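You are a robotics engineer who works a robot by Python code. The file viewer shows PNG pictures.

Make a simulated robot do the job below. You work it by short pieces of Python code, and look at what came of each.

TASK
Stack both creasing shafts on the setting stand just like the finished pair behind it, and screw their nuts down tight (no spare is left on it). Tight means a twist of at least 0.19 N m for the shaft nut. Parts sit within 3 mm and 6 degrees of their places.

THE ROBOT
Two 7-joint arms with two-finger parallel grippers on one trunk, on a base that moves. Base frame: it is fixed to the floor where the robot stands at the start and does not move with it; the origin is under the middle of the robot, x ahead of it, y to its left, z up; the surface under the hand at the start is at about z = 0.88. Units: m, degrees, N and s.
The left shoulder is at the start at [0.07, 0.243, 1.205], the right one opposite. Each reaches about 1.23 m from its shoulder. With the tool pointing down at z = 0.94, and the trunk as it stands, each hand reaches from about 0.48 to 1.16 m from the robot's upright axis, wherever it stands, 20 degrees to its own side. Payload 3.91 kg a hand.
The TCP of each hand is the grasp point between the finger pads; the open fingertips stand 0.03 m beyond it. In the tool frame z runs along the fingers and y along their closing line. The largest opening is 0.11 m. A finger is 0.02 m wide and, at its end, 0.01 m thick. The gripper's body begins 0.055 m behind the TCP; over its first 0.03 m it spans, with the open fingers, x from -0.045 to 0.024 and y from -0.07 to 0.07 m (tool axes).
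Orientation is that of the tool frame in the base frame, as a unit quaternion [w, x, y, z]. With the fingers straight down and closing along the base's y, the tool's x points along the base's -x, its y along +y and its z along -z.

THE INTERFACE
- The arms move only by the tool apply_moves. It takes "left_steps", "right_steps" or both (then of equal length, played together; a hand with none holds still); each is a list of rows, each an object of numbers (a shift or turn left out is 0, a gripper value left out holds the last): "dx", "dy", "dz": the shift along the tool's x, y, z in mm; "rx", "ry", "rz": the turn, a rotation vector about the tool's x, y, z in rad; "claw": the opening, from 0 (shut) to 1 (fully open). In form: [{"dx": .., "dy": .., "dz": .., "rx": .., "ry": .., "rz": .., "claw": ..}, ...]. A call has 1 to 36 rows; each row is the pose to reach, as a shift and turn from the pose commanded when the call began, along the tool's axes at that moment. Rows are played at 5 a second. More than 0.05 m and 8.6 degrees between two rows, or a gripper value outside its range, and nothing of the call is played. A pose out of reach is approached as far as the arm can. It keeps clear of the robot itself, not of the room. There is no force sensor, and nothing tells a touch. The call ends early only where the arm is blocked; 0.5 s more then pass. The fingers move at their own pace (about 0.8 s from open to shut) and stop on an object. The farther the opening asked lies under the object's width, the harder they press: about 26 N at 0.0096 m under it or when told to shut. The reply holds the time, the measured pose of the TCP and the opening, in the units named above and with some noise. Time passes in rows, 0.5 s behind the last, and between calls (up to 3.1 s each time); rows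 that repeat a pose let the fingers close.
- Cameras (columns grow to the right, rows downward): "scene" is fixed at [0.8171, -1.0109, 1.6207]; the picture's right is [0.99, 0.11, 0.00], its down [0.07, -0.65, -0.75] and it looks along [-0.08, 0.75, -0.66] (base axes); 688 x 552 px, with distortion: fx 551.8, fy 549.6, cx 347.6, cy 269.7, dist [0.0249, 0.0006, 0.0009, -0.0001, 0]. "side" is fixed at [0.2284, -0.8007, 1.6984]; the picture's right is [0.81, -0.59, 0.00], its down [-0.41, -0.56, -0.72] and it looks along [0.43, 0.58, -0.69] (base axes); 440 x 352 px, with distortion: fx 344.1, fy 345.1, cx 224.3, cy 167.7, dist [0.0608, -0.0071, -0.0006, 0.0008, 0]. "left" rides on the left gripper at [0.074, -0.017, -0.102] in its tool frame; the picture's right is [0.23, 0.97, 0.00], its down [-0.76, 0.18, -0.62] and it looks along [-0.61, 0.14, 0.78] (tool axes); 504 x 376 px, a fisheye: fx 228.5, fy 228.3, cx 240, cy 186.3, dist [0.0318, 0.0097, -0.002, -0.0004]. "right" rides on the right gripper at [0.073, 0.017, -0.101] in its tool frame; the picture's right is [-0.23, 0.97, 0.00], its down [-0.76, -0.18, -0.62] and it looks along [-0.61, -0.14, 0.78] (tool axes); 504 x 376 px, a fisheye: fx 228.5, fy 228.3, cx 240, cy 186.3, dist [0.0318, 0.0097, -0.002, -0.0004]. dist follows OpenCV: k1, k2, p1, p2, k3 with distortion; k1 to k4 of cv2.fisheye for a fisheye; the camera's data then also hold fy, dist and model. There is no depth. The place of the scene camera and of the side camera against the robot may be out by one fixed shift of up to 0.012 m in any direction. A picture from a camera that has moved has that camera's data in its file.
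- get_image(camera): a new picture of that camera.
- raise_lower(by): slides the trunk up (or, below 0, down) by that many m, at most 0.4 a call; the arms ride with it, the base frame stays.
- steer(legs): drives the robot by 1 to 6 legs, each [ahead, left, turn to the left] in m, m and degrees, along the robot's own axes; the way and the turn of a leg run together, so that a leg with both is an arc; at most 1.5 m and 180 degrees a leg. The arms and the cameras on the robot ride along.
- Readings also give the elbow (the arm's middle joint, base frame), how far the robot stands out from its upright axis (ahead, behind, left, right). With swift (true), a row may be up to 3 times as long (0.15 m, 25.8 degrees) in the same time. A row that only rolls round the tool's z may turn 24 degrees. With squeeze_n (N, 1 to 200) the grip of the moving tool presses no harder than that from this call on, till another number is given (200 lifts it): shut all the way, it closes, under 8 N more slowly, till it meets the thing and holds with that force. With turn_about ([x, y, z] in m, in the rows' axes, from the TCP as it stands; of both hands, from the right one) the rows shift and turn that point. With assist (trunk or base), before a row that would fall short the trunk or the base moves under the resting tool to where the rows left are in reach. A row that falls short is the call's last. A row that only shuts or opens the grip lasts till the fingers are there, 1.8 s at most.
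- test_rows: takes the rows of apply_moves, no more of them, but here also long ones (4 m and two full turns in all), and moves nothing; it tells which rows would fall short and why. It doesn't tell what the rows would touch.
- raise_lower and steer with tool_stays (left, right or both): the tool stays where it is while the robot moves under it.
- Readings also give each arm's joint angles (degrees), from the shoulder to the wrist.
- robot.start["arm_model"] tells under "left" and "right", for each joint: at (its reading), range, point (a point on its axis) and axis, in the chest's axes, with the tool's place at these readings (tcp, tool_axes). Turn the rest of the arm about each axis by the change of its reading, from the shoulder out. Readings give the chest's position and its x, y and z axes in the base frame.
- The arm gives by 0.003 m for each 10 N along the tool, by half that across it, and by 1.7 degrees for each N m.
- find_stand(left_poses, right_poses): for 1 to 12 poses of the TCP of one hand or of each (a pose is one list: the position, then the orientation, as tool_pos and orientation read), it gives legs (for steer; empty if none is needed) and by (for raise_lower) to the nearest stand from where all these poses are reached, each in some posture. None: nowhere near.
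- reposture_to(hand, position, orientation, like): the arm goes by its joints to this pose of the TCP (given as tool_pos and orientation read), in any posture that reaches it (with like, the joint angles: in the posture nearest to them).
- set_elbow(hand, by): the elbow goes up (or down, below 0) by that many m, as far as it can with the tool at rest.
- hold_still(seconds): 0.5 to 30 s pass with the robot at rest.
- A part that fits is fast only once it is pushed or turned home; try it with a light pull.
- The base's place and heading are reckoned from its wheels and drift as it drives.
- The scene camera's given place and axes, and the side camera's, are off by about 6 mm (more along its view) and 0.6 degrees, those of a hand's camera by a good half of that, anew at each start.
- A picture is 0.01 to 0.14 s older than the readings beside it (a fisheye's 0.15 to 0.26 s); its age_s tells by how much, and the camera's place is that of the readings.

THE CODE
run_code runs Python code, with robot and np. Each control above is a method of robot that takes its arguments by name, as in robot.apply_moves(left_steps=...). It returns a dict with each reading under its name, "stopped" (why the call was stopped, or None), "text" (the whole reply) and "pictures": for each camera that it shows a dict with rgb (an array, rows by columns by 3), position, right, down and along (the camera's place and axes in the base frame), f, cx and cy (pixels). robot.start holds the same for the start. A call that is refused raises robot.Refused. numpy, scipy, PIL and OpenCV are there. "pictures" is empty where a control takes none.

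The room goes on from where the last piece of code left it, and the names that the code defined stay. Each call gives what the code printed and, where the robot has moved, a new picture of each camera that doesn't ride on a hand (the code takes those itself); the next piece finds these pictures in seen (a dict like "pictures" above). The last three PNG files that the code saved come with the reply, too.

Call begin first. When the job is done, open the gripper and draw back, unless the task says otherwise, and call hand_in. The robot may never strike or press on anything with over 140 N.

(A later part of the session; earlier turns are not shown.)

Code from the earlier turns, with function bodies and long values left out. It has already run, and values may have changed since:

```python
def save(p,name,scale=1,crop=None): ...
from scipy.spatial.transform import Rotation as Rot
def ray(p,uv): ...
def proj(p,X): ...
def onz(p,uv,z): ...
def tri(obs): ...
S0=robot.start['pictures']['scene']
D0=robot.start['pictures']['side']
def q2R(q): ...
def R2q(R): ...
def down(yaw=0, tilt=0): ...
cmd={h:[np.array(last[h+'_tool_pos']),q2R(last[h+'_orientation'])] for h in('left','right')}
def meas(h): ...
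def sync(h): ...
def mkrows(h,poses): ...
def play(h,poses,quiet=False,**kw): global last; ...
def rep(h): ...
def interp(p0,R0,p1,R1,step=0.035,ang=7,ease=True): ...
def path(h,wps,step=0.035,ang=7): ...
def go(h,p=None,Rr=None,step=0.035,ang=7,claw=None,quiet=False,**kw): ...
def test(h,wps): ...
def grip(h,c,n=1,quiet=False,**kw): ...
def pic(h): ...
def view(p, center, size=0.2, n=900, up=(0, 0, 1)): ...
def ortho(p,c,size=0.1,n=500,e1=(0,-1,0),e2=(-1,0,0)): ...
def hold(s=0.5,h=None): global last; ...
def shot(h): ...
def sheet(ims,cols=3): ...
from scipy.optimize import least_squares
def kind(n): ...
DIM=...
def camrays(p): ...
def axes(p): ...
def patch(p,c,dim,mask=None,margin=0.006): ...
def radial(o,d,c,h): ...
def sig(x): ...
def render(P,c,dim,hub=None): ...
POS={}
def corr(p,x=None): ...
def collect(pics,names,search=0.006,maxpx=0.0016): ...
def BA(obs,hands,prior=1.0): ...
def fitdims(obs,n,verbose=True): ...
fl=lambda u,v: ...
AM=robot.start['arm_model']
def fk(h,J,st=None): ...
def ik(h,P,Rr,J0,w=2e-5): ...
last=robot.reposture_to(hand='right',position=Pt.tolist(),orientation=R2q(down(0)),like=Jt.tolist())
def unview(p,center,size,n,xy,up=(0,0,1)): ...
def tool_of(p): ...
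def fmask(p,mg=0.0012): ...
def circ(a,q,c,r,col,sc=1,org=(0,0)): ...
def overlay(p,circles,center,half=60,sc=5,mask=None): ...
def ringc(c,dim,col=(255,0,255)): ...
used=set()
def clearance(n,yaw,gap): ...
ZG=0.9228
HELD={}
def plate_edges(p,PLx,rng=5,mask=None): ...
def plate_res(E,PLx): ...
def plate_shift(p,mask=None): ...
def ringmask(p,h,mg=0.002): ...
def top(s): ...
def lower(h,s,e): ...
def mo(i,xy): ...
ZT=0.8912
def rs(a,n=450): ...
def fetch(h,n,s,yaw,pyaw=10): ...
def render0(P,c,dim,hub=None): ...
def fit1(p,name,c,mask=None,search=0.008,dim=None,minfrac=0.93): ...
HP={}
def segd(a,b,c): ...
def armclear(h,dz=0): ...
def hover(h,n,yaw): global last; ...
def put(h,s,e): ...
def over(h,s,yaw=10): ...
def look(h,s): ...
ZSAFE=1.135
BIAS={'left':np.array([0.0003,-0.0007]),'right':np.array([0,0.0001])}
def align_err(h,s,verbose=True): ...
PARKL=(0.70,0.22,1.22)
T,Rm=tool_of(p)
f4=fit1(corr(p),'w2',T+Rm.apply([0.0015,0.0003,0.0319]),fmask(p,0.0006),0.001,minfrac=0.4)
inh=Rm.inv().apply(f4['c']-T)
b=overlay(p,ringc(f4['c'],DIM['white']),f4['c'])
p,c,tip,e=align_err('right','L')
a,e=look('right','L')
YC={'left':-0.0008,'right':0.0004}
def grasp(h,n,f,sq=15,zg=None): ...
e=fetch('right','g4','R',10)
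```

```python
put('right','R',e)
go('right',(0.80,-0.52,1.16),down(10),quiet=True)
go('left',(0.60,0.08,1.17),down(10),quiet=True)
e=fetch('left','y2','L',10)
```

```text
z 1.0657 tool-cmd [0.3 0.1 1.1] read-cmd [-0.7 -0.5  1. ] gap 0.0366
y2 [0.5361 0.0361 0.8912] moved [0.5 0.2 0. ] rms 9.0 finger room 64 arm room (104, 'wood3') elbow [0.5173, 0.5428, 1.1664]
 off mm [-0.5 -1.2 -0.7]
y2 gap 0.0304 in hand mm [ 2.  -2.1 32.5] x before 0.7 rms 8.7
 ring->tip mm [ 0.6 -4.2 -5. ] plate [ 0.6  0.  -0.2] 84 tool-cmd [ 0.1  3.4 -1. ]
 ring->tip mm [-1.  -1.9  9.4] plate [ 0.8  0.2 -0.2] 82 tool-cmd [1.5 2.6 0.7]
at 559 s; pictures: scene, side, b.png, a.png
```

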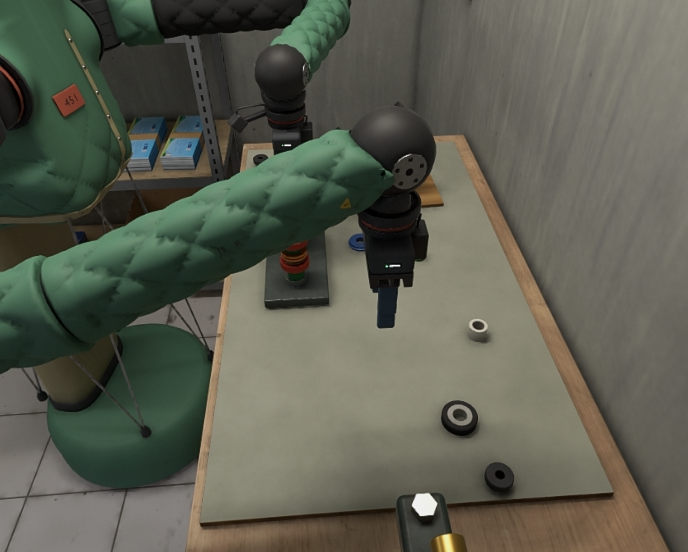

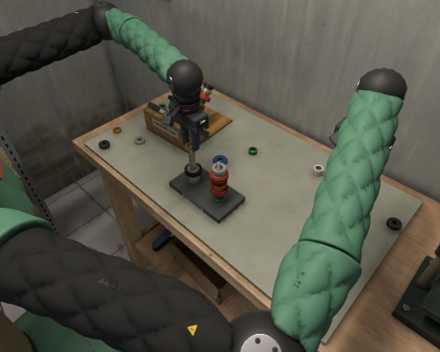

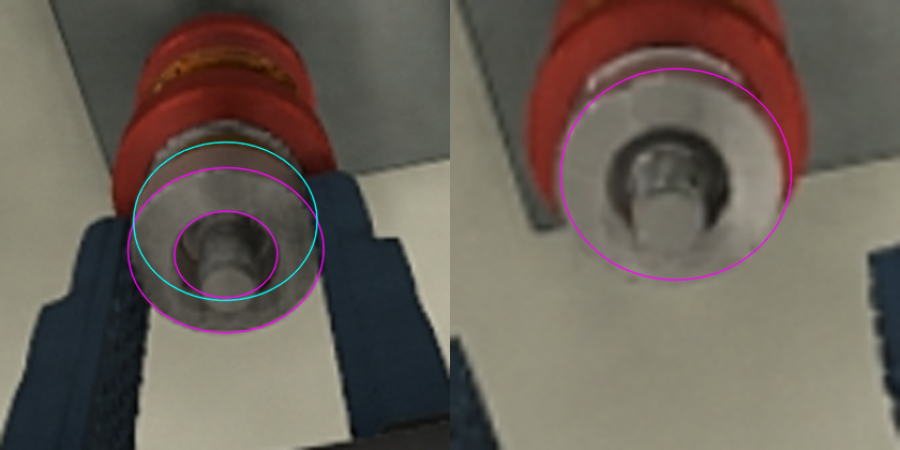

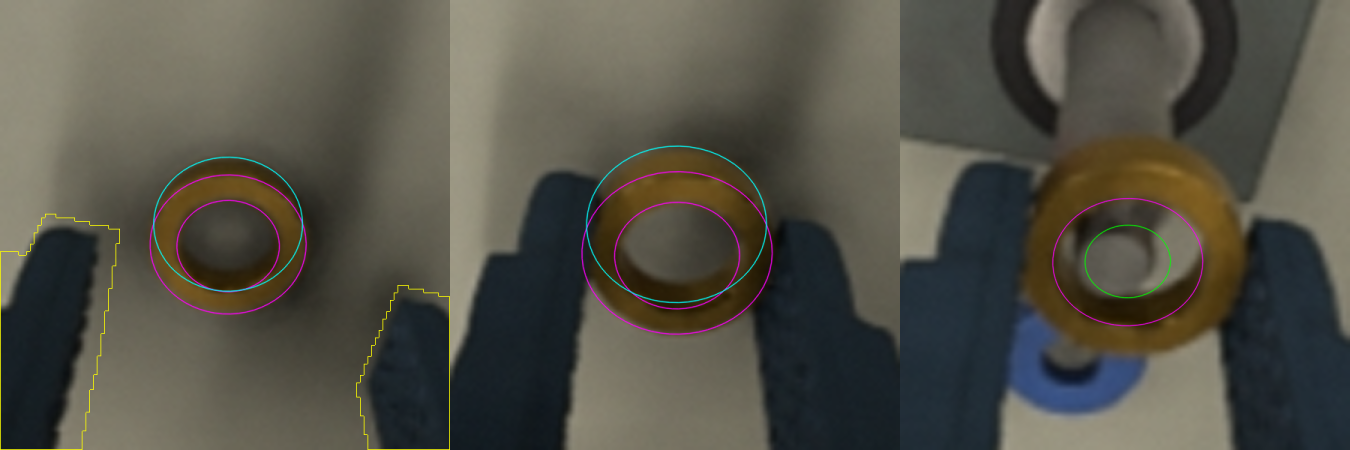

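```python
HELD['left']=('y2',np.array([0.0018,-0.0009,0.0325]),None)
go('left',cmd['left'][0]+[-0.0003,-0.0027,-0.001],quiet=True)
a,e=look('left','L');save(a,'a.png')
```

```text
ring->tip mm [0.3 0.  9.5] plate [-0.5 -1.5 -0.2] 85 tool-cmd [-0.2  1.3  1.5]
at 560 s; pictures: scene, side, a.png
```

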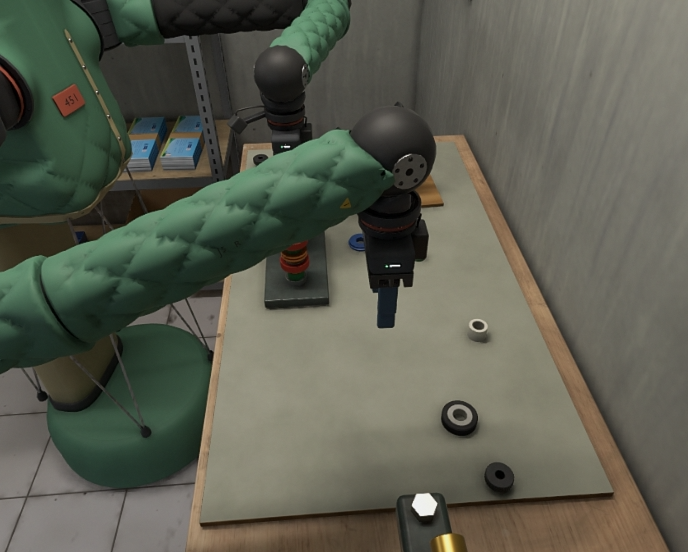

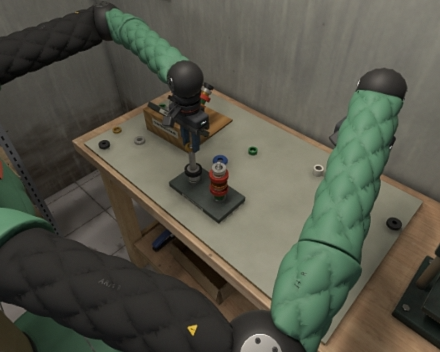

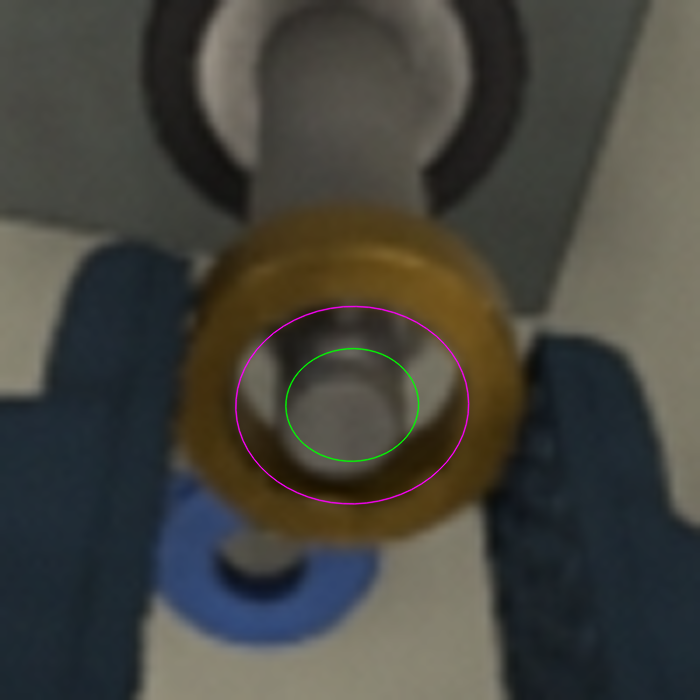

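```python
a,b=lower('left','L',np.array([0.0013,-0.0007,0])/0.6);save(sheet([rs(a),rs(b)],2),'b.png')
BIAS['left']=np.array([0.0007,-0.001])
go('right',(0.86,-0.55,1.18),down(10),quiet=True)
e=fetch('left','blue','L',95)
```

```text
z 1.0548 tool-cmd [0.  2.2 0.2] read-cmd [-1.4  1.5  0.8] gap 0.0303
 z 1.0103 tool-cmd [1.5 3.  1.2] read-cmd [-0.1  0.8  0.4] gap 0.0292
blue [ 0.7372 -0.1008  0.8912] moved [-0.1 -0.4  0. ] rms 11.5 finger room 57 arm room (69, 'mR2') elbow [0.5926, 0.3815, 1.1981]
 off mm [-0.3 -2.1  0.3]
 off mm [ 0.5 -0.8 -0.1]
blue gap 0.0521 in hand mm [ 0.9 -1.3 31.8] x before 0.8 rms 10.1
Traceback (most recent call last):
  File "code56", line 5, in <module>
    e=fetch('left','blue','L',95)
  File "code34", line 10, in fetch
    g=last[h+'_finger_gap'];assert abs(g-2*DIM[kind(n)][0]+0.002)<0.005,g
                                   ^^^^^^^^^^^^^^^^^^^^^^^^^^^^^^^^^^^^
AssertionError: 0.0521
at 582 s; pictures: scene, side, b.png
```

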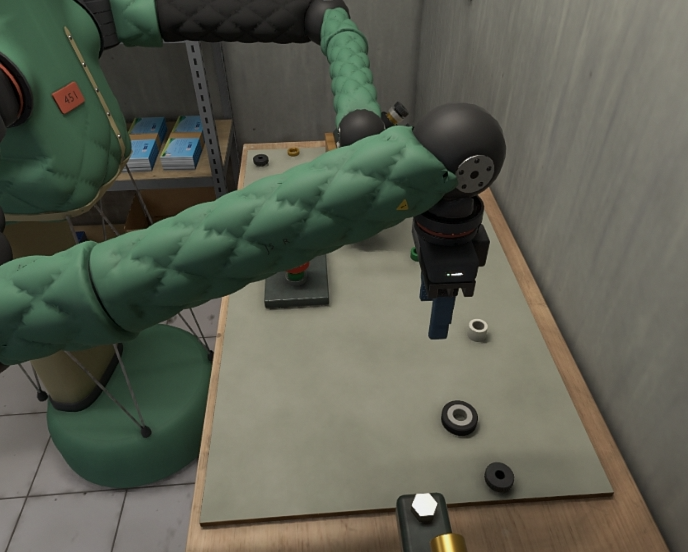

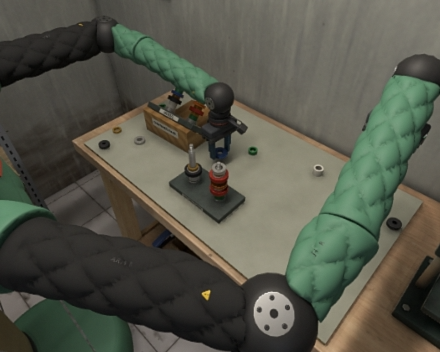

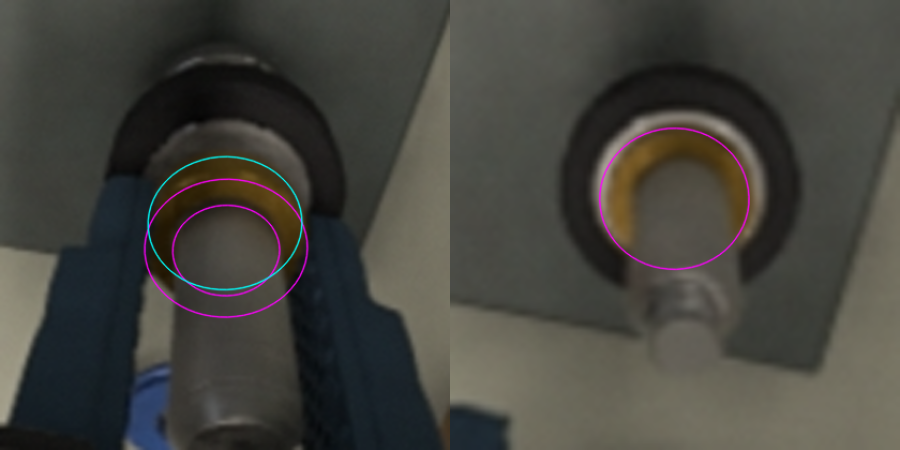

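```python
p,f3=HP['blue'];b=overlay(p,ringc(f3['c'],DIM['blue']),f3['c'])
DIM['blue'][0]=0.026
c,e=over('left','L');save(sheet([rs(b,600),rs(c,600)],2),'a.png')
```

```text
ring->tip mm [ 1.1 -2.7 -7.9] plate [-0.4 -1.4 -0.1] 75 tool-cmd [-0.6  0.9  1.9]
 ring->tip mm [-0.3 -2.1  9.7] plate [-0.5 -1.4 -0.1] 76 tool-cmd [0.5 1.2 2.3]
at 591 s; pictures: scene, side, a.png
```

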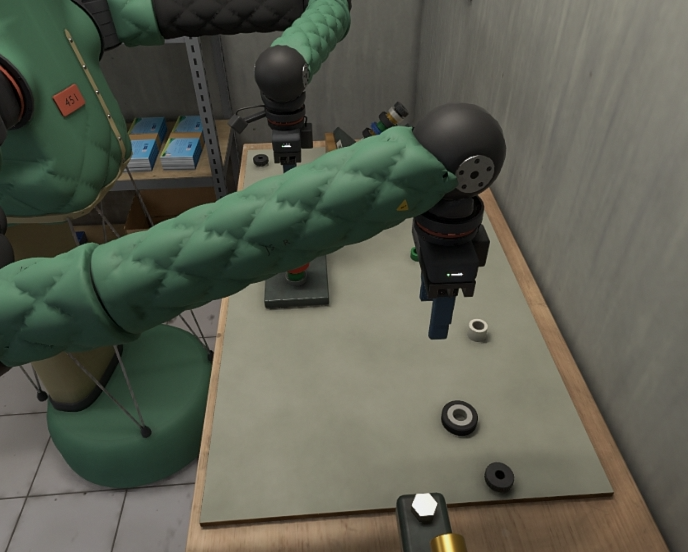

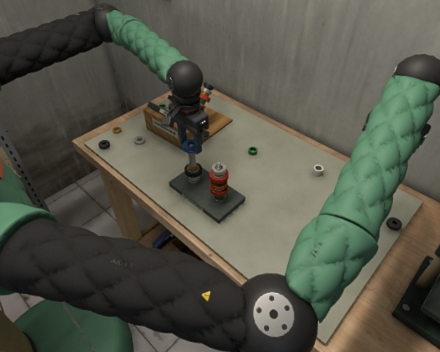

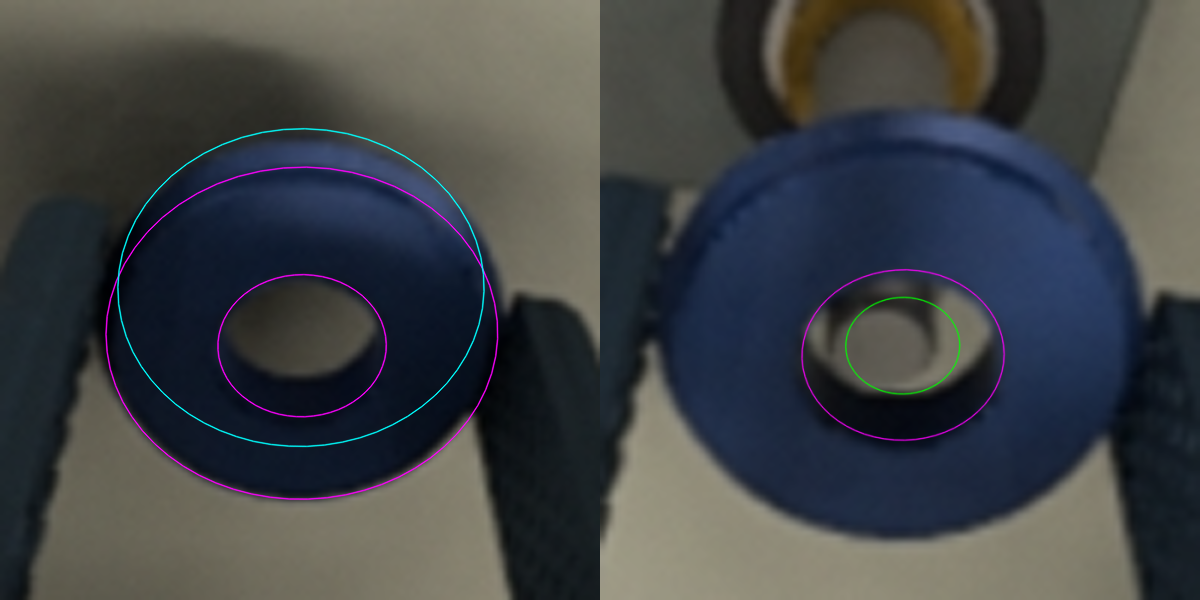

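```python
put('left','L',e)
go('left',(0.62,-0.05,1.18),down(10),quiet=True);go('left',PARKL,down(10),quiet=True)
e=fetch('right','gr1','L',10)
```

```text
ring->tip mm [-0.2 -0.6 11.8] plate [ 1.4 -0.8 -0.1] 74 tool-cmd [1.5 1.5 1.2]
 z 1.0541 tool-cmd [0.3 0.7 0.1] read-cmd [ 0.5  2.1 -1.5] gap 0.0521
 z 1.0123 tool-cmd [1.5 1.5 1.5] read-cmd [-1.   0.6  0.5] gap 0.0516
gr1 [ 0.8573 -0.1299  0.8912] moved [-1.4  0.6  0. ] rms 8.8 finger room 170 arm room (46, 'tipR') elbow [0.531, -0.5167, 1.1478]
 off mm [ 0.5  0.9 -0. ]
gr1 gap 0.0307 in hand mm [-0.2  0.6 31.5] x before -0.6 rms 8.6
 ring->tip mm [-0.6  0.8 -4.9] plate [ 0.9 -1.  -0.1] 70 tool-cmd [ 1.1 -1.  -1.1]
 ring->tip mm [ 0.2  0.6 13.2] plate [ 0.1  0.  -0.1] 67 tool-cmd [ 0.1 -0.7 -1.2]
at 623 s; pictures: scene, side, b.png, a.png
```

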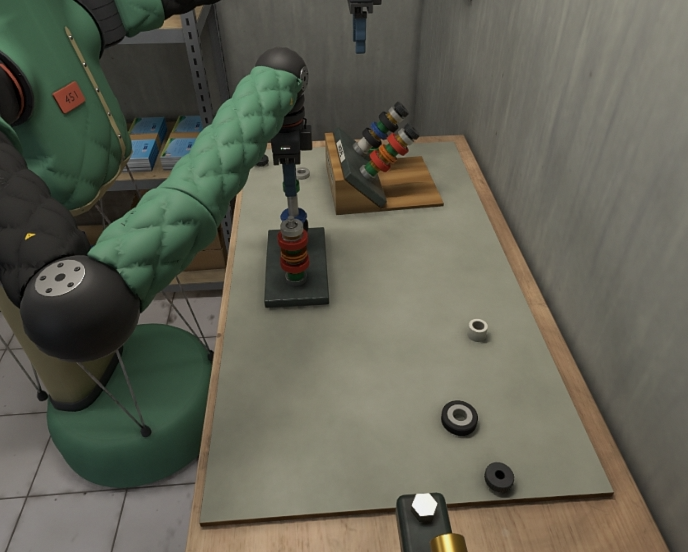

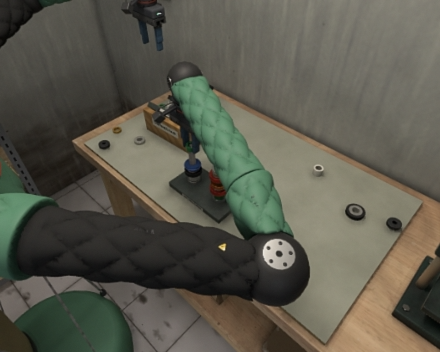

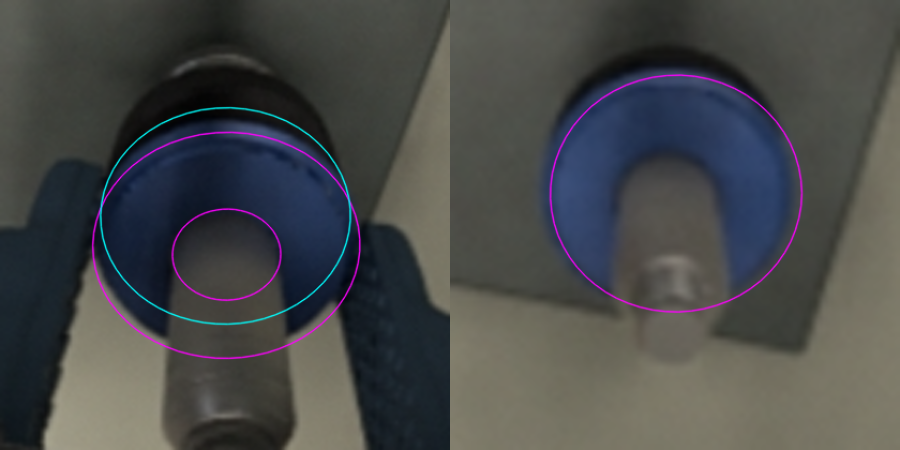

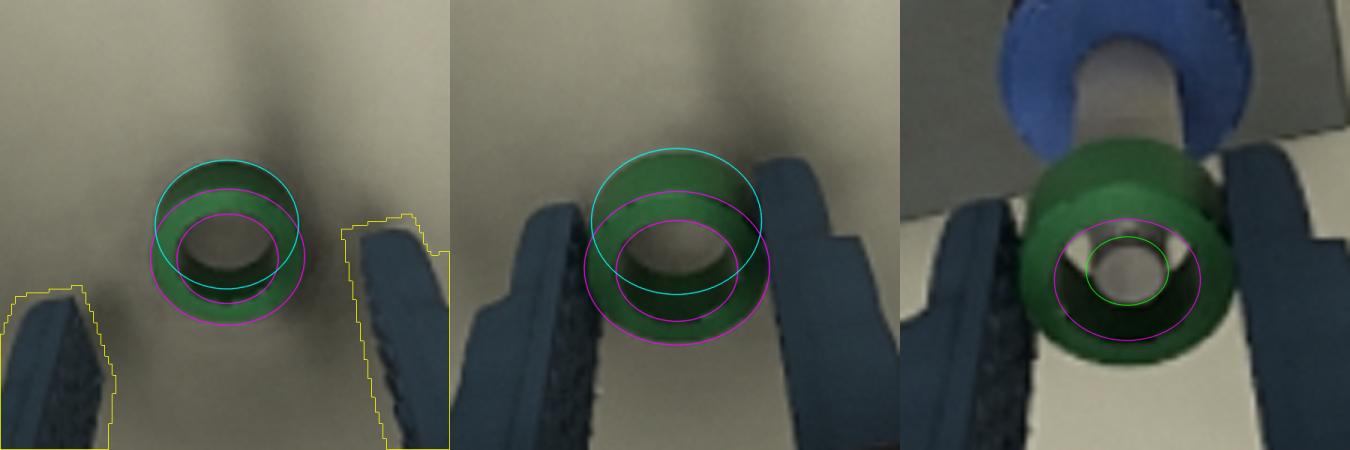

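```python
put('right','L',e)
e=fetch('right','blk2','L',-10)
```

```text
z 1.0538 tool-cmd [-0.2  1.  -0.5] read-cmd [-0.4  0.6  0.3] gap 0.0307
 z 1.0240 tool-cmd [1.  0.4 1.7] read-cmd [0.1 1.1 1.4] gap 0.0307
blk2 [ 0.9247 -0.5153  0.8912] moved [-1.8  1.2  0. ] rms 9.5 finger room 52 arm room (122, 'press') elbow [0.4311, -0.6386, 1.1603]
 off mm [ 0.3 -1.5 -0.7]
blk2 gap 0.0534 in hand mm [-0.7  0.4 32. ] x before -0.5 rms 10.2
 ring->tip mm [ 0.4  0.  -4.8] plate [ 1.5  0.6 -0. ] 70 tool-cmd [ 0.4  0.5 -1.2]
 ring->tip mm [-0.8  1.5 13.1] plate [ 0.2 -0.3  0. ] 65 tool-cmd [ 0.7 -1.5 -1.1]
at 654 s; pictures: scene, side, b.png, a.png
```

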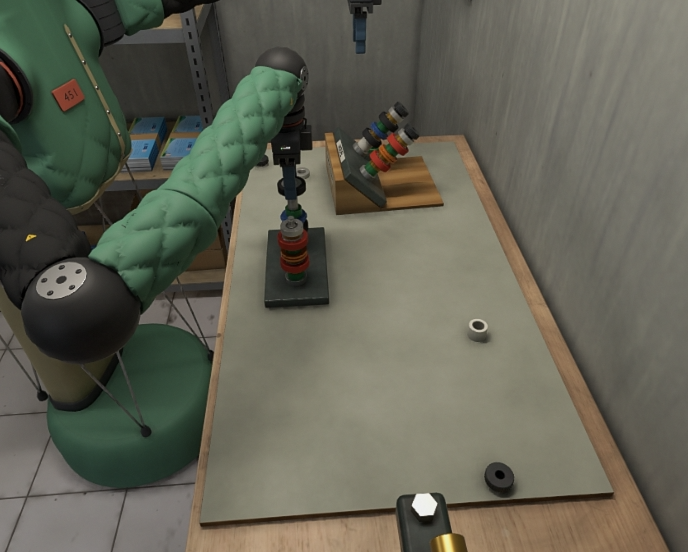

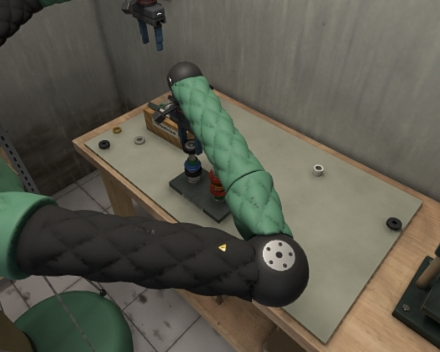

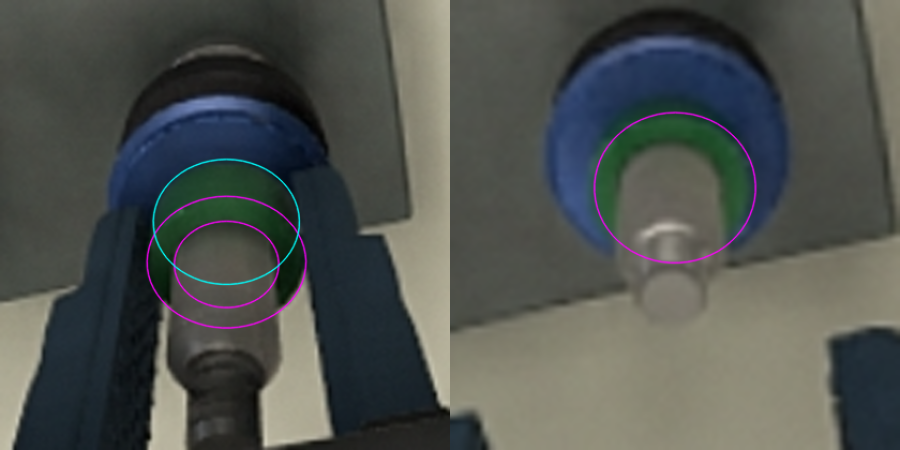

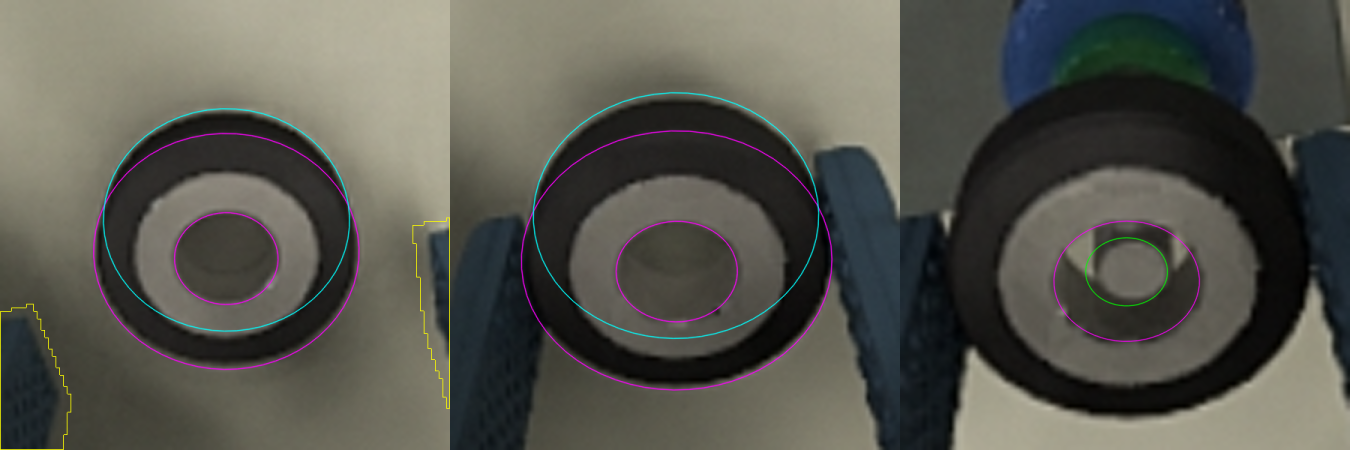

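```python
put('right','L',e)
go('right',(0.66,-0.25,1.16),down(10),quiet=True);go('right',(0.80,-0.52,1.16),down(10),quiet=True)
def xy_meet(obs):
    A=np.zeros((2,2));b=np.zeros(2)
    for p_,uv in obs:
        d=ray(p_,uv)[:2];d/=np.linalg.norm(d);M=np.eye(2)-np.outer(d,d);A+=M;b+=M@p_['position'][:2]
    return np.linalg.solve(A,b)
print('post',xy_meet([(S0,(100+300/3,250/3)),(D0,(55/3,480/3))]),xy_meet([(S0,(100+350/3,570/3)),(D0,(170/3,700/3))]))
for n in('y1','g1','nutA'):
    for z in(1.135,0.923):
        J,e_=ik('left',np.r_[POS[n][:2],z],down(10),last['left_joint angles']);pts,_=fk('left',J);print(n,z,pts[3],round(segd(pts[1][:2],pts[3][:2],np.array([0.158,0.619])),3))
```

```text
ring->tip mm [-1.1 -0.5 14.1] plate [0.7 0.7 0. ] 65 tool-cmd [ 1.8  0.  -1.1]
 z 1.0543 tool-cmd [ 2.2 -0.6 -0. ] read-cmd [2.1 0.1 0.1] gap 0.0534
 z 1.0405 tool-cmd [ 1.6 -1.5  0.5] read-cmd [ 0.5  0.1 -1.3] gap 0.0534
post [0.1689 0.6204] [0.1563 0.6245]
y1 1.135 [0.3289 0.7208 1.2461] 0.102
y1 0.923 [0.3213 0.7211 1.1678] 0.097
g1 1.135 [0.4417 0.6392 1.2498] 0.193
g1 0.923 [0.4298 0.6409 1.1423] 0.187
nutA 1.135 [0.3729 0.6937 1.2556] 0.137
nutA 0.923 [0.3596 0.6953 1.1455] 0.129
at 667 s; pictures: scene, side, b.png
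```

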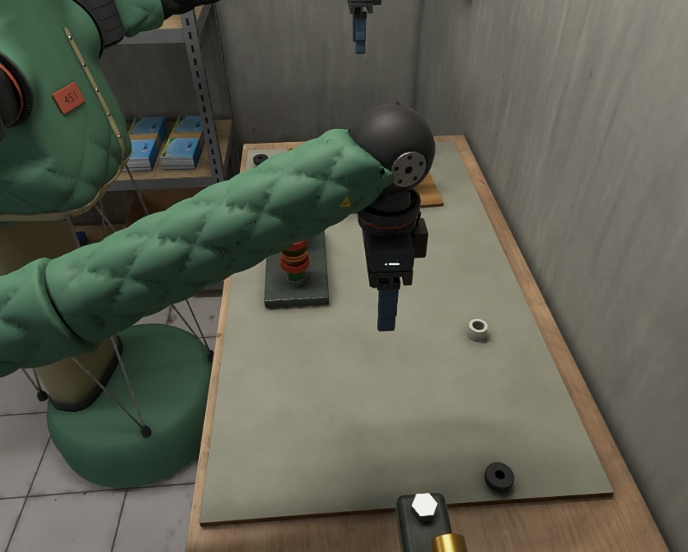

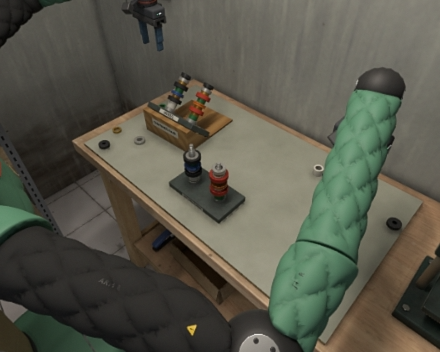

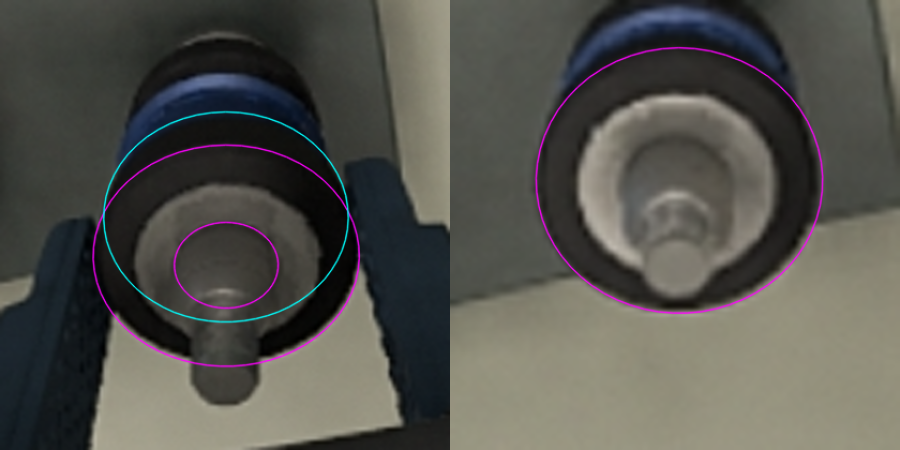

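```python
def postclear():
    pts,_=fk('left',last['left_joint angles']);return segd(pts[1][:2],np.array(last['left_elbow'][:2]),np.array([0.163,0.621]))-0.09
go('left',(0.68,0.20,1.15),down(10),quiet=True)
last=robot.set_elbow(hand='left',by=0.2);print(last['stopped'],last['left_elbow'],postclear());rep('left')
a0=cmd['left'][0].copy();a1=np.r_[POS['y1'][:2],1.10]
for t in (0.3,0.55,0.8,1.0):
    go('left',a0+(a1-a0)*t,quiet=True);print(t,last['left_elbow'],round(postclear(),3),last['left_joint angles'])
    if postclear()<0.045 and t<1: break
```

```text
None [0.3943, 0.612, 1.4537] 0.08931379833145361
left t 670.0 pos [0.6776 0.202  1.1521] err mm [-2.4  2.   2.1] rot err [0.22 0.13 0.21] gap 0.0638 J [127.1, 46.4, -122.6, 117.0, -69.8, 75.7, -108.9]
0.3 [0.3684, 0.6415, 1.4428] 0.062 [128.5, 50.6, -124.0, 123.3, -71.8, 75.5, -106.6]
0.55 [0.3405, 0.6663, 1.4337] 0.035 [129.9, 54.5, -125.5, 128.6, -73.8, 75.5, -104.8]
at 672 s; pictures: scene, side
```

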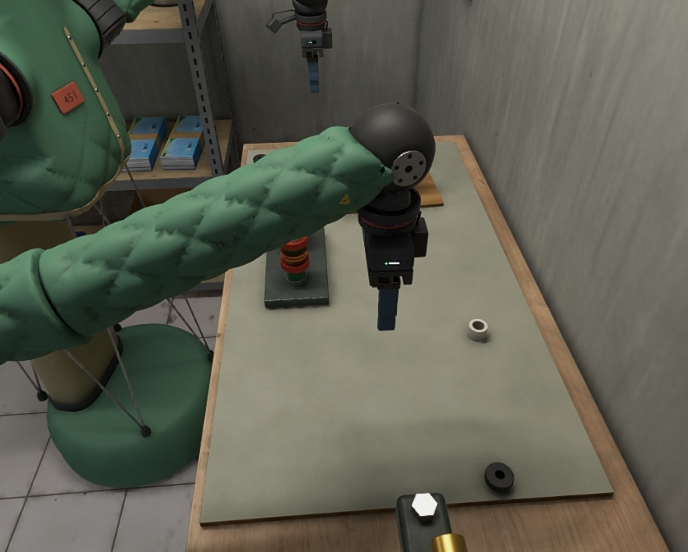

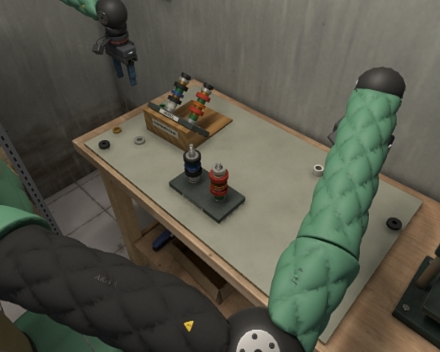

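```python
go('left',(0.72,0.22,1.2),quiet=True);go('left',(0.87,0.30,1.27),down(10));print(last['left_elbow'],postclear())
go('right',(0.66,-0.25,1.16),down(10),quiet=True);go('right',(0.58,-0.02,1.16),down(10));print(last['right_elbow'])
last=robot.set_elbow(hand='right',by=0.12);print(last['right_elbow'],last['right_joint angles'])
for n in('y1','g1','nutA'):
    test('right',[(np.r_[POS[n][:2],1.135],down(20)),(np.r_[POS[n][:2],0.923],down(20))])
    J,e_=ik('right',np.r_[POS[n][:2],0.923],down(20),last['right_joint angles']);pts,_=fk('right',J);print(n,np.round(J),pts[3])
```

```text
left t 675.5 pos [0.8694 0.3018 1.2713] err mm [-0.6  1.8  1.3] rot err [0.22 0.13 0.1 ] gap 0.0638 J [125.6, 40.7, -119.7, 84.2, -63.7, 88.0, -133.8]
[0.4302, 0.5724, 1.4655] 0.12626702985685404
right t 680.4 pos [ 0.5807 -0.0185  1.1634] err mm [0.7 1.5 3.4] rot err [-0.24  0.09 -0.13] gap 0.0663 J [87.0, 32.0, -71.1, 123.5, 97.0, -106.0, 82.1]
[0.5454, -0.5004, 1.219]
[0.5481, -0.5001, 1.2176] [87.0, 31.9, -71.1, 123.4, 97.0, -106.0, 82.1]
every row is in reach
y1 [ 75.   3. -89. 106.  75. -94.  82.] [ 0.594  -0.2283  1.0903]
every row is in reach
g1 [ 74.  15. -88. 112.  75. -94.  76.] [ 0.5838 -0.3398  1.0905]
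every row is in reach
nutA [ 73.   8. -90. 119.  74. -96.  90.] [ 0.5871 -0.2759  1.0717]
at 682 s; pictures: scene, side
```

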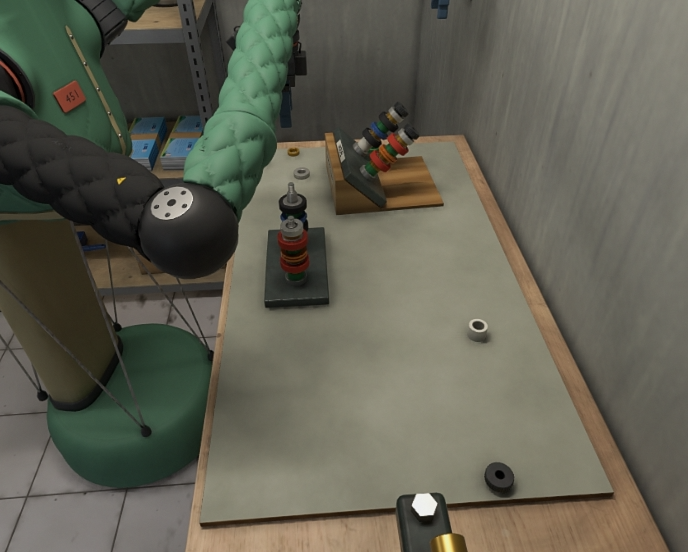

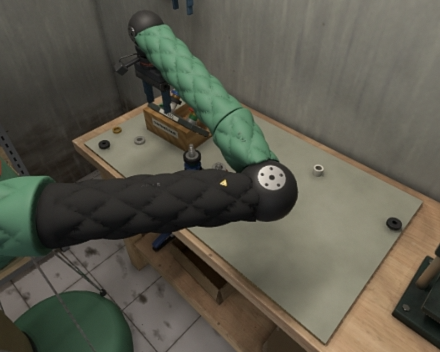

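```python
print(last['text'])
last=robot.set_elbow(hand='right',by=0.2);print(last['text'])
```

```text
time: 681.5
left_tool_pos: [0.8687, 0.3038, 1.2716]
left_orientation: [-0.001, -0.089, 0.996, 0.002]
left_finger_gap: 0.0638
left_joint angles: [125.6, 40.6, -119.7, 84.2, -63.8, 88.0, -133.6]
left_elbow: [0.4289, 0.5688, 1.4674]
right_tool_pos: [0.5799, -0.0171, 1.1633]
right_orientation: [-0.001, -0.087, 0.996, -0.002]
right_finger_gap: 0.0663
right_joint angles: [87.0, 31.9, -71.1, 123.4, 97.0, -106.0, 82.1]
right_elbow: [0.5481, -0.5001, 1.2176]
trunk travel left (down, up): [-0.677, 0.263]
robot x, y, heading: [0.0012, 0.001, 0.1]
stands out: [0.925, 0.27, 0.67, 0.584]
chest position: [0.0111, 0.0017, 1.231]
chest axes: [[0.9999, 0.0, -0.0102], [0.0, 1.0, -0.0014], [0.0102, 0.0014, 0.9999]]
time: 683.2
left_tool_pos: [0.8687, 0.3037, 1.2716]
left_orientation: [-0.001, -0.089, 0.996, 0.002]
left_finger_gap: 0.0638
left_joint angles: [125.6, 40.6, -119.7, 84.2, -63.8, 88.0, -133.6]
left_elbow: [0.4289, 0.5688, 1.4674]
right_tool_pos: [0.5799, -0.0172, 1.1633]
right_orientation: [-0.001, -0.087, 0.996, -0.002]
right_finger_gap: 0.0663
right_joint angles: [87.0, 31.9, -71.1, 123.4, 97.0, -106.0, 82.1]
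right_elbow: [0.5481, -0.5001, 1.2176]
trunk travel left (down, up): [-0.677, 0.263]
robot x, y, heading: [0.0012, 0.001, 0.1]
stands out: [0.925, 0.27, 0.67, 0.584]
chest position: [0.0111, 0.0016, 1.231]
chest axes: [[0.9999, 0.0, -0.0102], [0.0, 1.0, -0.0013], [0.0102, 0.0013, 0.9999]]
at 683 s; pictures: scene, side
```

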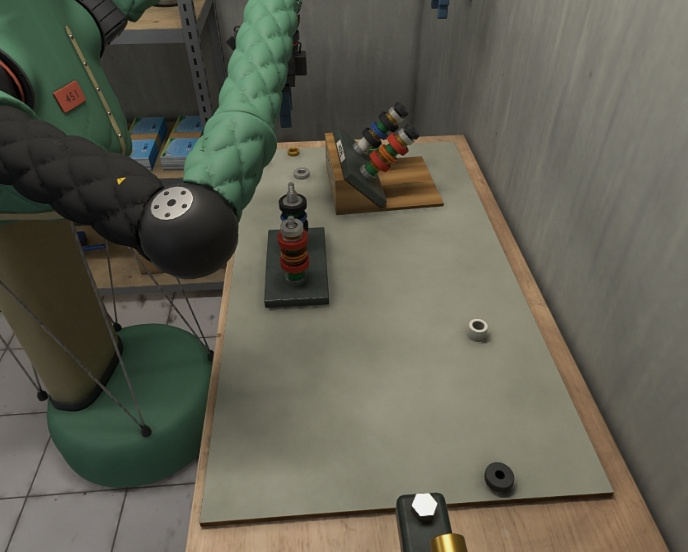

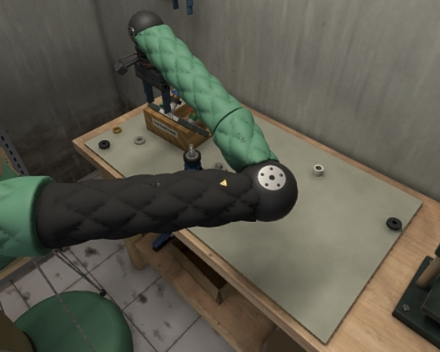

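```python
def ik_el(h,P,Rr,J0,ez):
    rg=np.array(AM[h]['range']);J0=np.clip(np.array(J0,float),rg[:,0]+1,rg[:,1]-1)
    def f(J):
        pts,Rm=fk(h,J);return np.r_[pts[-1]-P,(Rm*Rr.inv()).as_rotvec()*0.2,(pts[3][2]-ez)*0.1]
    r=least_squares(f,J0,bounds=(rg[:,0],rg[:,1]));return r.x,np.linalg.norm(r.fun[:6])
Jc=np.array(last['right_joint angles']);Pt=np.array([0.58,-0.02,1.17])
Jt,e_=ik_el('right',Pt,down(10),Jc,1.43);print(np.round(Jt,1),e_)
for t in np.linspace(0,1,5): q_=fk('right',Jc+(Jt-Jc)*t)[0];print(q_[-1],q_[3])
last=robot.reposture_to(hand='right',position=Pt.tolist(),orientation=R2q(down(10)),like=Jt.tolist());print(last['stopped'])
cmd['right']=[Pt.copy(),down(10)];rep('right');print(last['right_elbow'])
```

```text
[ 115.8   34.1 -102.7  122.4  109.2  -80.5   74.4] 6.45922410650407e-12
[ 0.5693 -0.0135  1.1686] [ 0.5487 -0.4927  1.2201]
[ 0.5665 -0.0053  1.1681] [ 0.5453 -0.4958  1.2751]
[ 0.5672 -0.004   1.1672] [ 0.5353 -0.4995  1.3289]
[ 0.5717 -0.0091  1.1674] [ 0.519  -0.5037  1.3808]
[ 0.58 -0.02  1.17] [ 0.4965 -0.5085  1.43  ]
None
right t 686.4 pos [ 0.5787 -0.0208  1.1702] err mm [-1.3 -0.8  0.2] rot err [0.09 0.24 0.33] gap 0.0663 J [113.7, 34.1, -99.5, 123.4, 108.4, -82.9, 76.2]
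[0.5015, -0.5173, 1.4124]
at 686 s; pictures: scene, side
```

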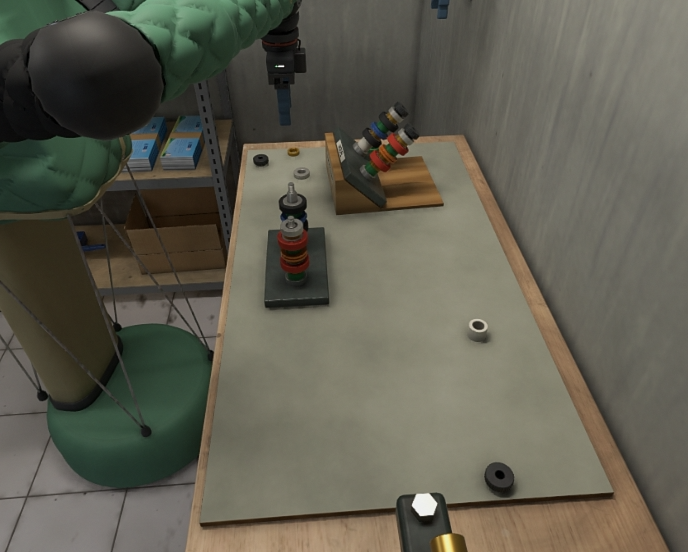

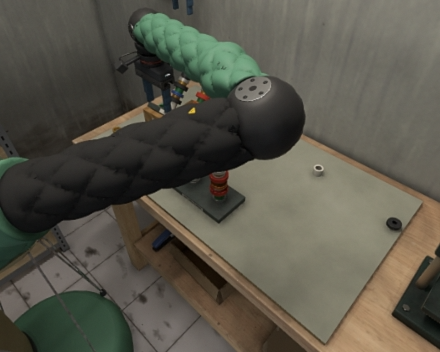

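```python
def hover(h,n,yaw):
    global last
    dim=DIM[kind(n)];gap=2*dim[0]+0.02
    cl=clearance(n,yaw,gap);assert cl>0.008,cl
    p0=cmd[h][0]
    if p0[2]<ZSAFE-0.002: go(h,(p0[0],p0[1],ZSAFE),quiet=True)
    p0=cmd[h][0].copy();p1=np.r_[POS[n][:2],ZSAFE];R0=cmd[h][1];rv=(R0.inv()*down(yaw)).as_rotvec()
    for t in (0.5,1):
        go(h,p0+(p1-p0)*t,R0*Rot.from_rotvec(rv*t),claw=gap/0.11,quiet=True);assert armclear(h)[0]>60,armclear(h)
    for z in (1.07,1.01,ZG+0.035):
        c=armclear(h,(z-cmd[h][0][2])*1.5);print(' ',z,c,last[h+'_elbow']);assert c[0]>=20,c
        go(h,np.r_[POS[n][:2],z],quiet=True)
    p=shot(h);mk=fmask(p);f=fit1(corr(p),n,POS[n],mk,0.007,minfrac=0.6)
    T,Rm=tool_of(p);c=armclear(h,ZG-cmd[h][0][2]);assert c[0]>=15,c
    print(n,f['c'],'moved',np.round((f['c']-POS[n])*1e3,1),'rms %.1f'%f['rms'],'finger room %.0f'%(cl*1e3),'arm room',c,'elbow',last[h+'_elbow'],last[h+'_joint angles'])
    return p,f,overlay(p,ringc(f['c'],dim),f['c'],mask=mk)
p,f,a=hover('right','y1',10);save(a,'a.png');save(p,'b.png',2)
```

```text
1.07 (193, 'wood3') [0.5764, -0.2271, 1.428]
  1.01 (141, 'wood3') [0.5843, -0.2145, 1.3964]
  0.9578 (103, 'wood3') [0.594, -0.2022, 1.3648]
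y1 [0.5244 0.268  0.8912] moved [-0.4  1.1  0. ] rms 8.8 finger room 50 arm room (93, 'wood3') elbow [0.6014, -0.1932, 1.3361] [102.0, -1.3, -108.8, 107.2, 95.9, -68.4, 95.6]
at 694 s; pictures: scene, side, a.png, b.png
```

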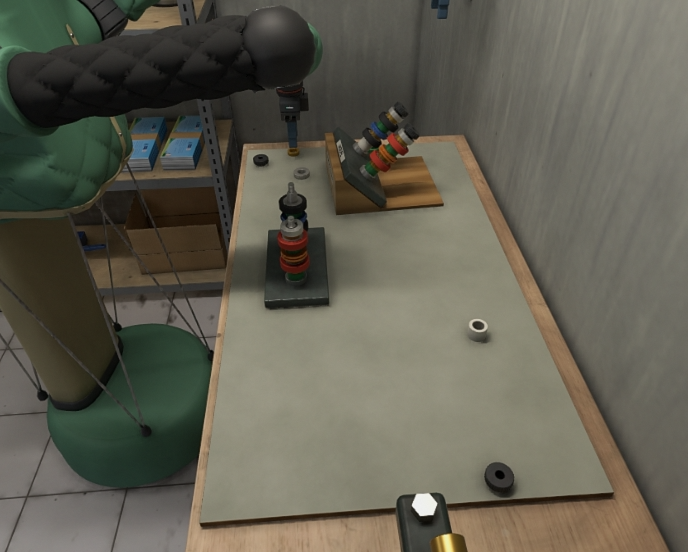

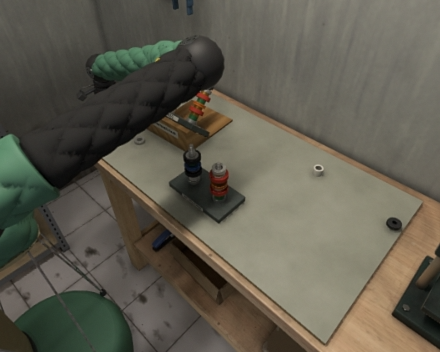

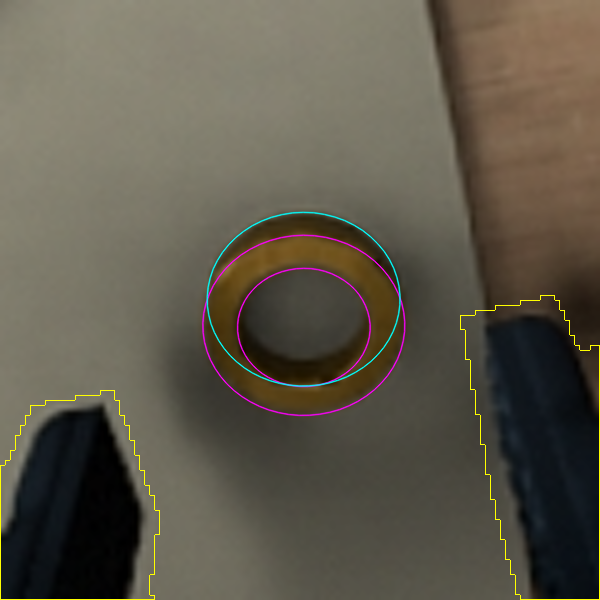

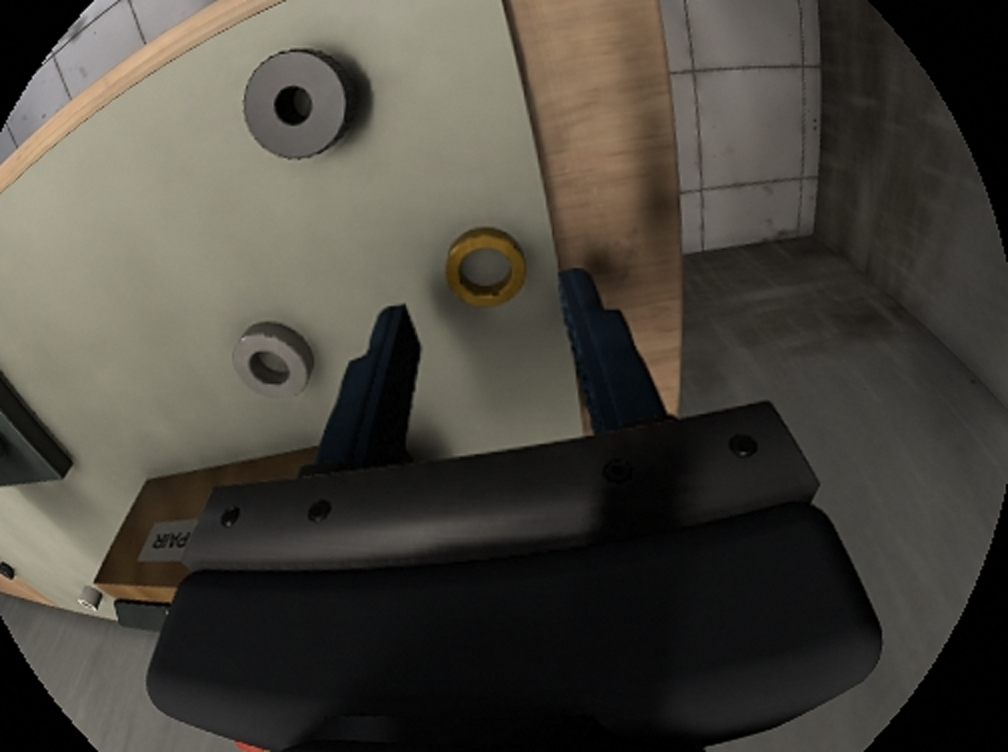

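```python
PN=p
b=grasp('right','y1',f)
assert 0.027<last['right_finger_gap']<0.034
c,e=over('right','L');save(sheet([rs(b),rs(c)],2),'a.png');print(armclear('right',-0.03),last['right_elbow'])
q=corr(PN);f=fit1(q,'g1',POS['g1'],fmask(PN),0.005,minfrac=0.5);print(f and f['c'],POS['g1'])
print(onz(q,(293/2,104/2),ZT+0.018),POS['nutA'])
# wood block's foot, for the next pick
print(onz(q,(148/2,480/2),ZT),onz(q,(312/2,447/2),ZT))
```

```text
off mm [ 0.6  0.6 -0.5]
y1 gap 0.0307 in hand mm [ 0.7  0.5 32. ] x before -0.7 rms 8.5
 ring->tip mm [-0.6  2.1 -5.9] plate [1.1 0.7 0. ] 77 tool-cmd [ 1.2 -1.5 -0.1]
 ring->tip mm [-0.4  0.6  9.4] plate [ 0.8 -0.4 -0.1] 79 tool-cmd [ 1.  -1.3  0.6]
(112, 'tipL') [0.4468, -0.6117, 1.3569]
[0.5646 0.161  0.8912] [0.5652 0.1599 0.8912]
[0.4504 0.2087 0.9092] [0.4515 0.2042 0.8912]
[ 0.6749 -0.0015  0.8912] [0.6342 0.1589 0.8912]
at 707 s; pictures: scene, side, a.png
```

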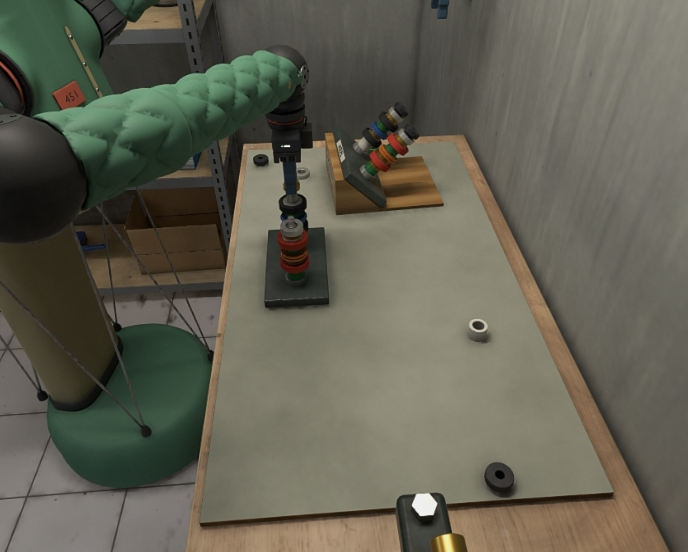

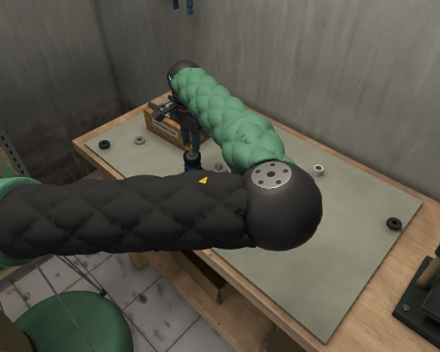

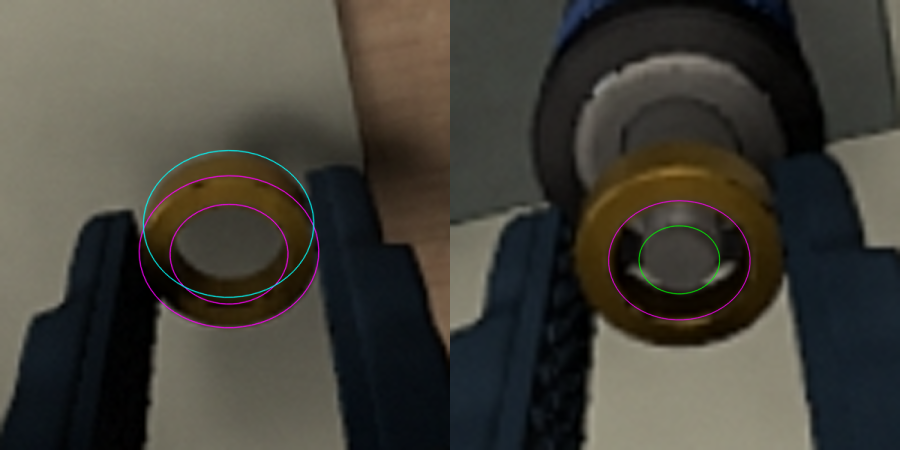

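```python
put('right','L',e)
POS['g1'][:2]=[0.5646,0.161];POS['nutA'][:2]=[0.4504,0.2087]
e=fetch('right','g1','L',14)
```

```text
z 1.0565 tool-cmd [-0.6 -1.   2. ] read-cmd [-0.7 -0.5  1.6] gap 0.0307
  1.07 (182, 'tipL') [0.573, -0.3339, 1.4207]
  1.01 (133, 'wood2') [0.5798, -0.3275, 1.3847]
  0.9578 (92, 'wood2') [0.5925, -0.3157, 1.3541]
g1 [0.5638 0.1616 0.8912] moved [-0.8  0.6  0. ] rms 9.6 finger room 72 arm room (86, 'wood2') elbow [0.6005, -0.3089, 1.3265] [101.4, 10.8, -109.4, 113.7, 93.3, -70.0, 86.7]
 off mm [ 0.4 -0.1 -0.6]
g1 gap 0.0368 in hand mm [ 0.1  0.1 32.6] x before -0.4 rms 11.4
 ring->tip mm [-0.2 -1.  -4.8] plate [ 1.  -0.3 -0.1] 73 tool-cmd [ 0.7  1.1 -1.2]
 ring->tip mm [ 0.8  1.2 13. ] plate [1.2 0.2 0. ] 68 tool-cmd [-0.1 -0.5 -1. ]
at 733 s; pictures: scene, side, b.png, a.png
```

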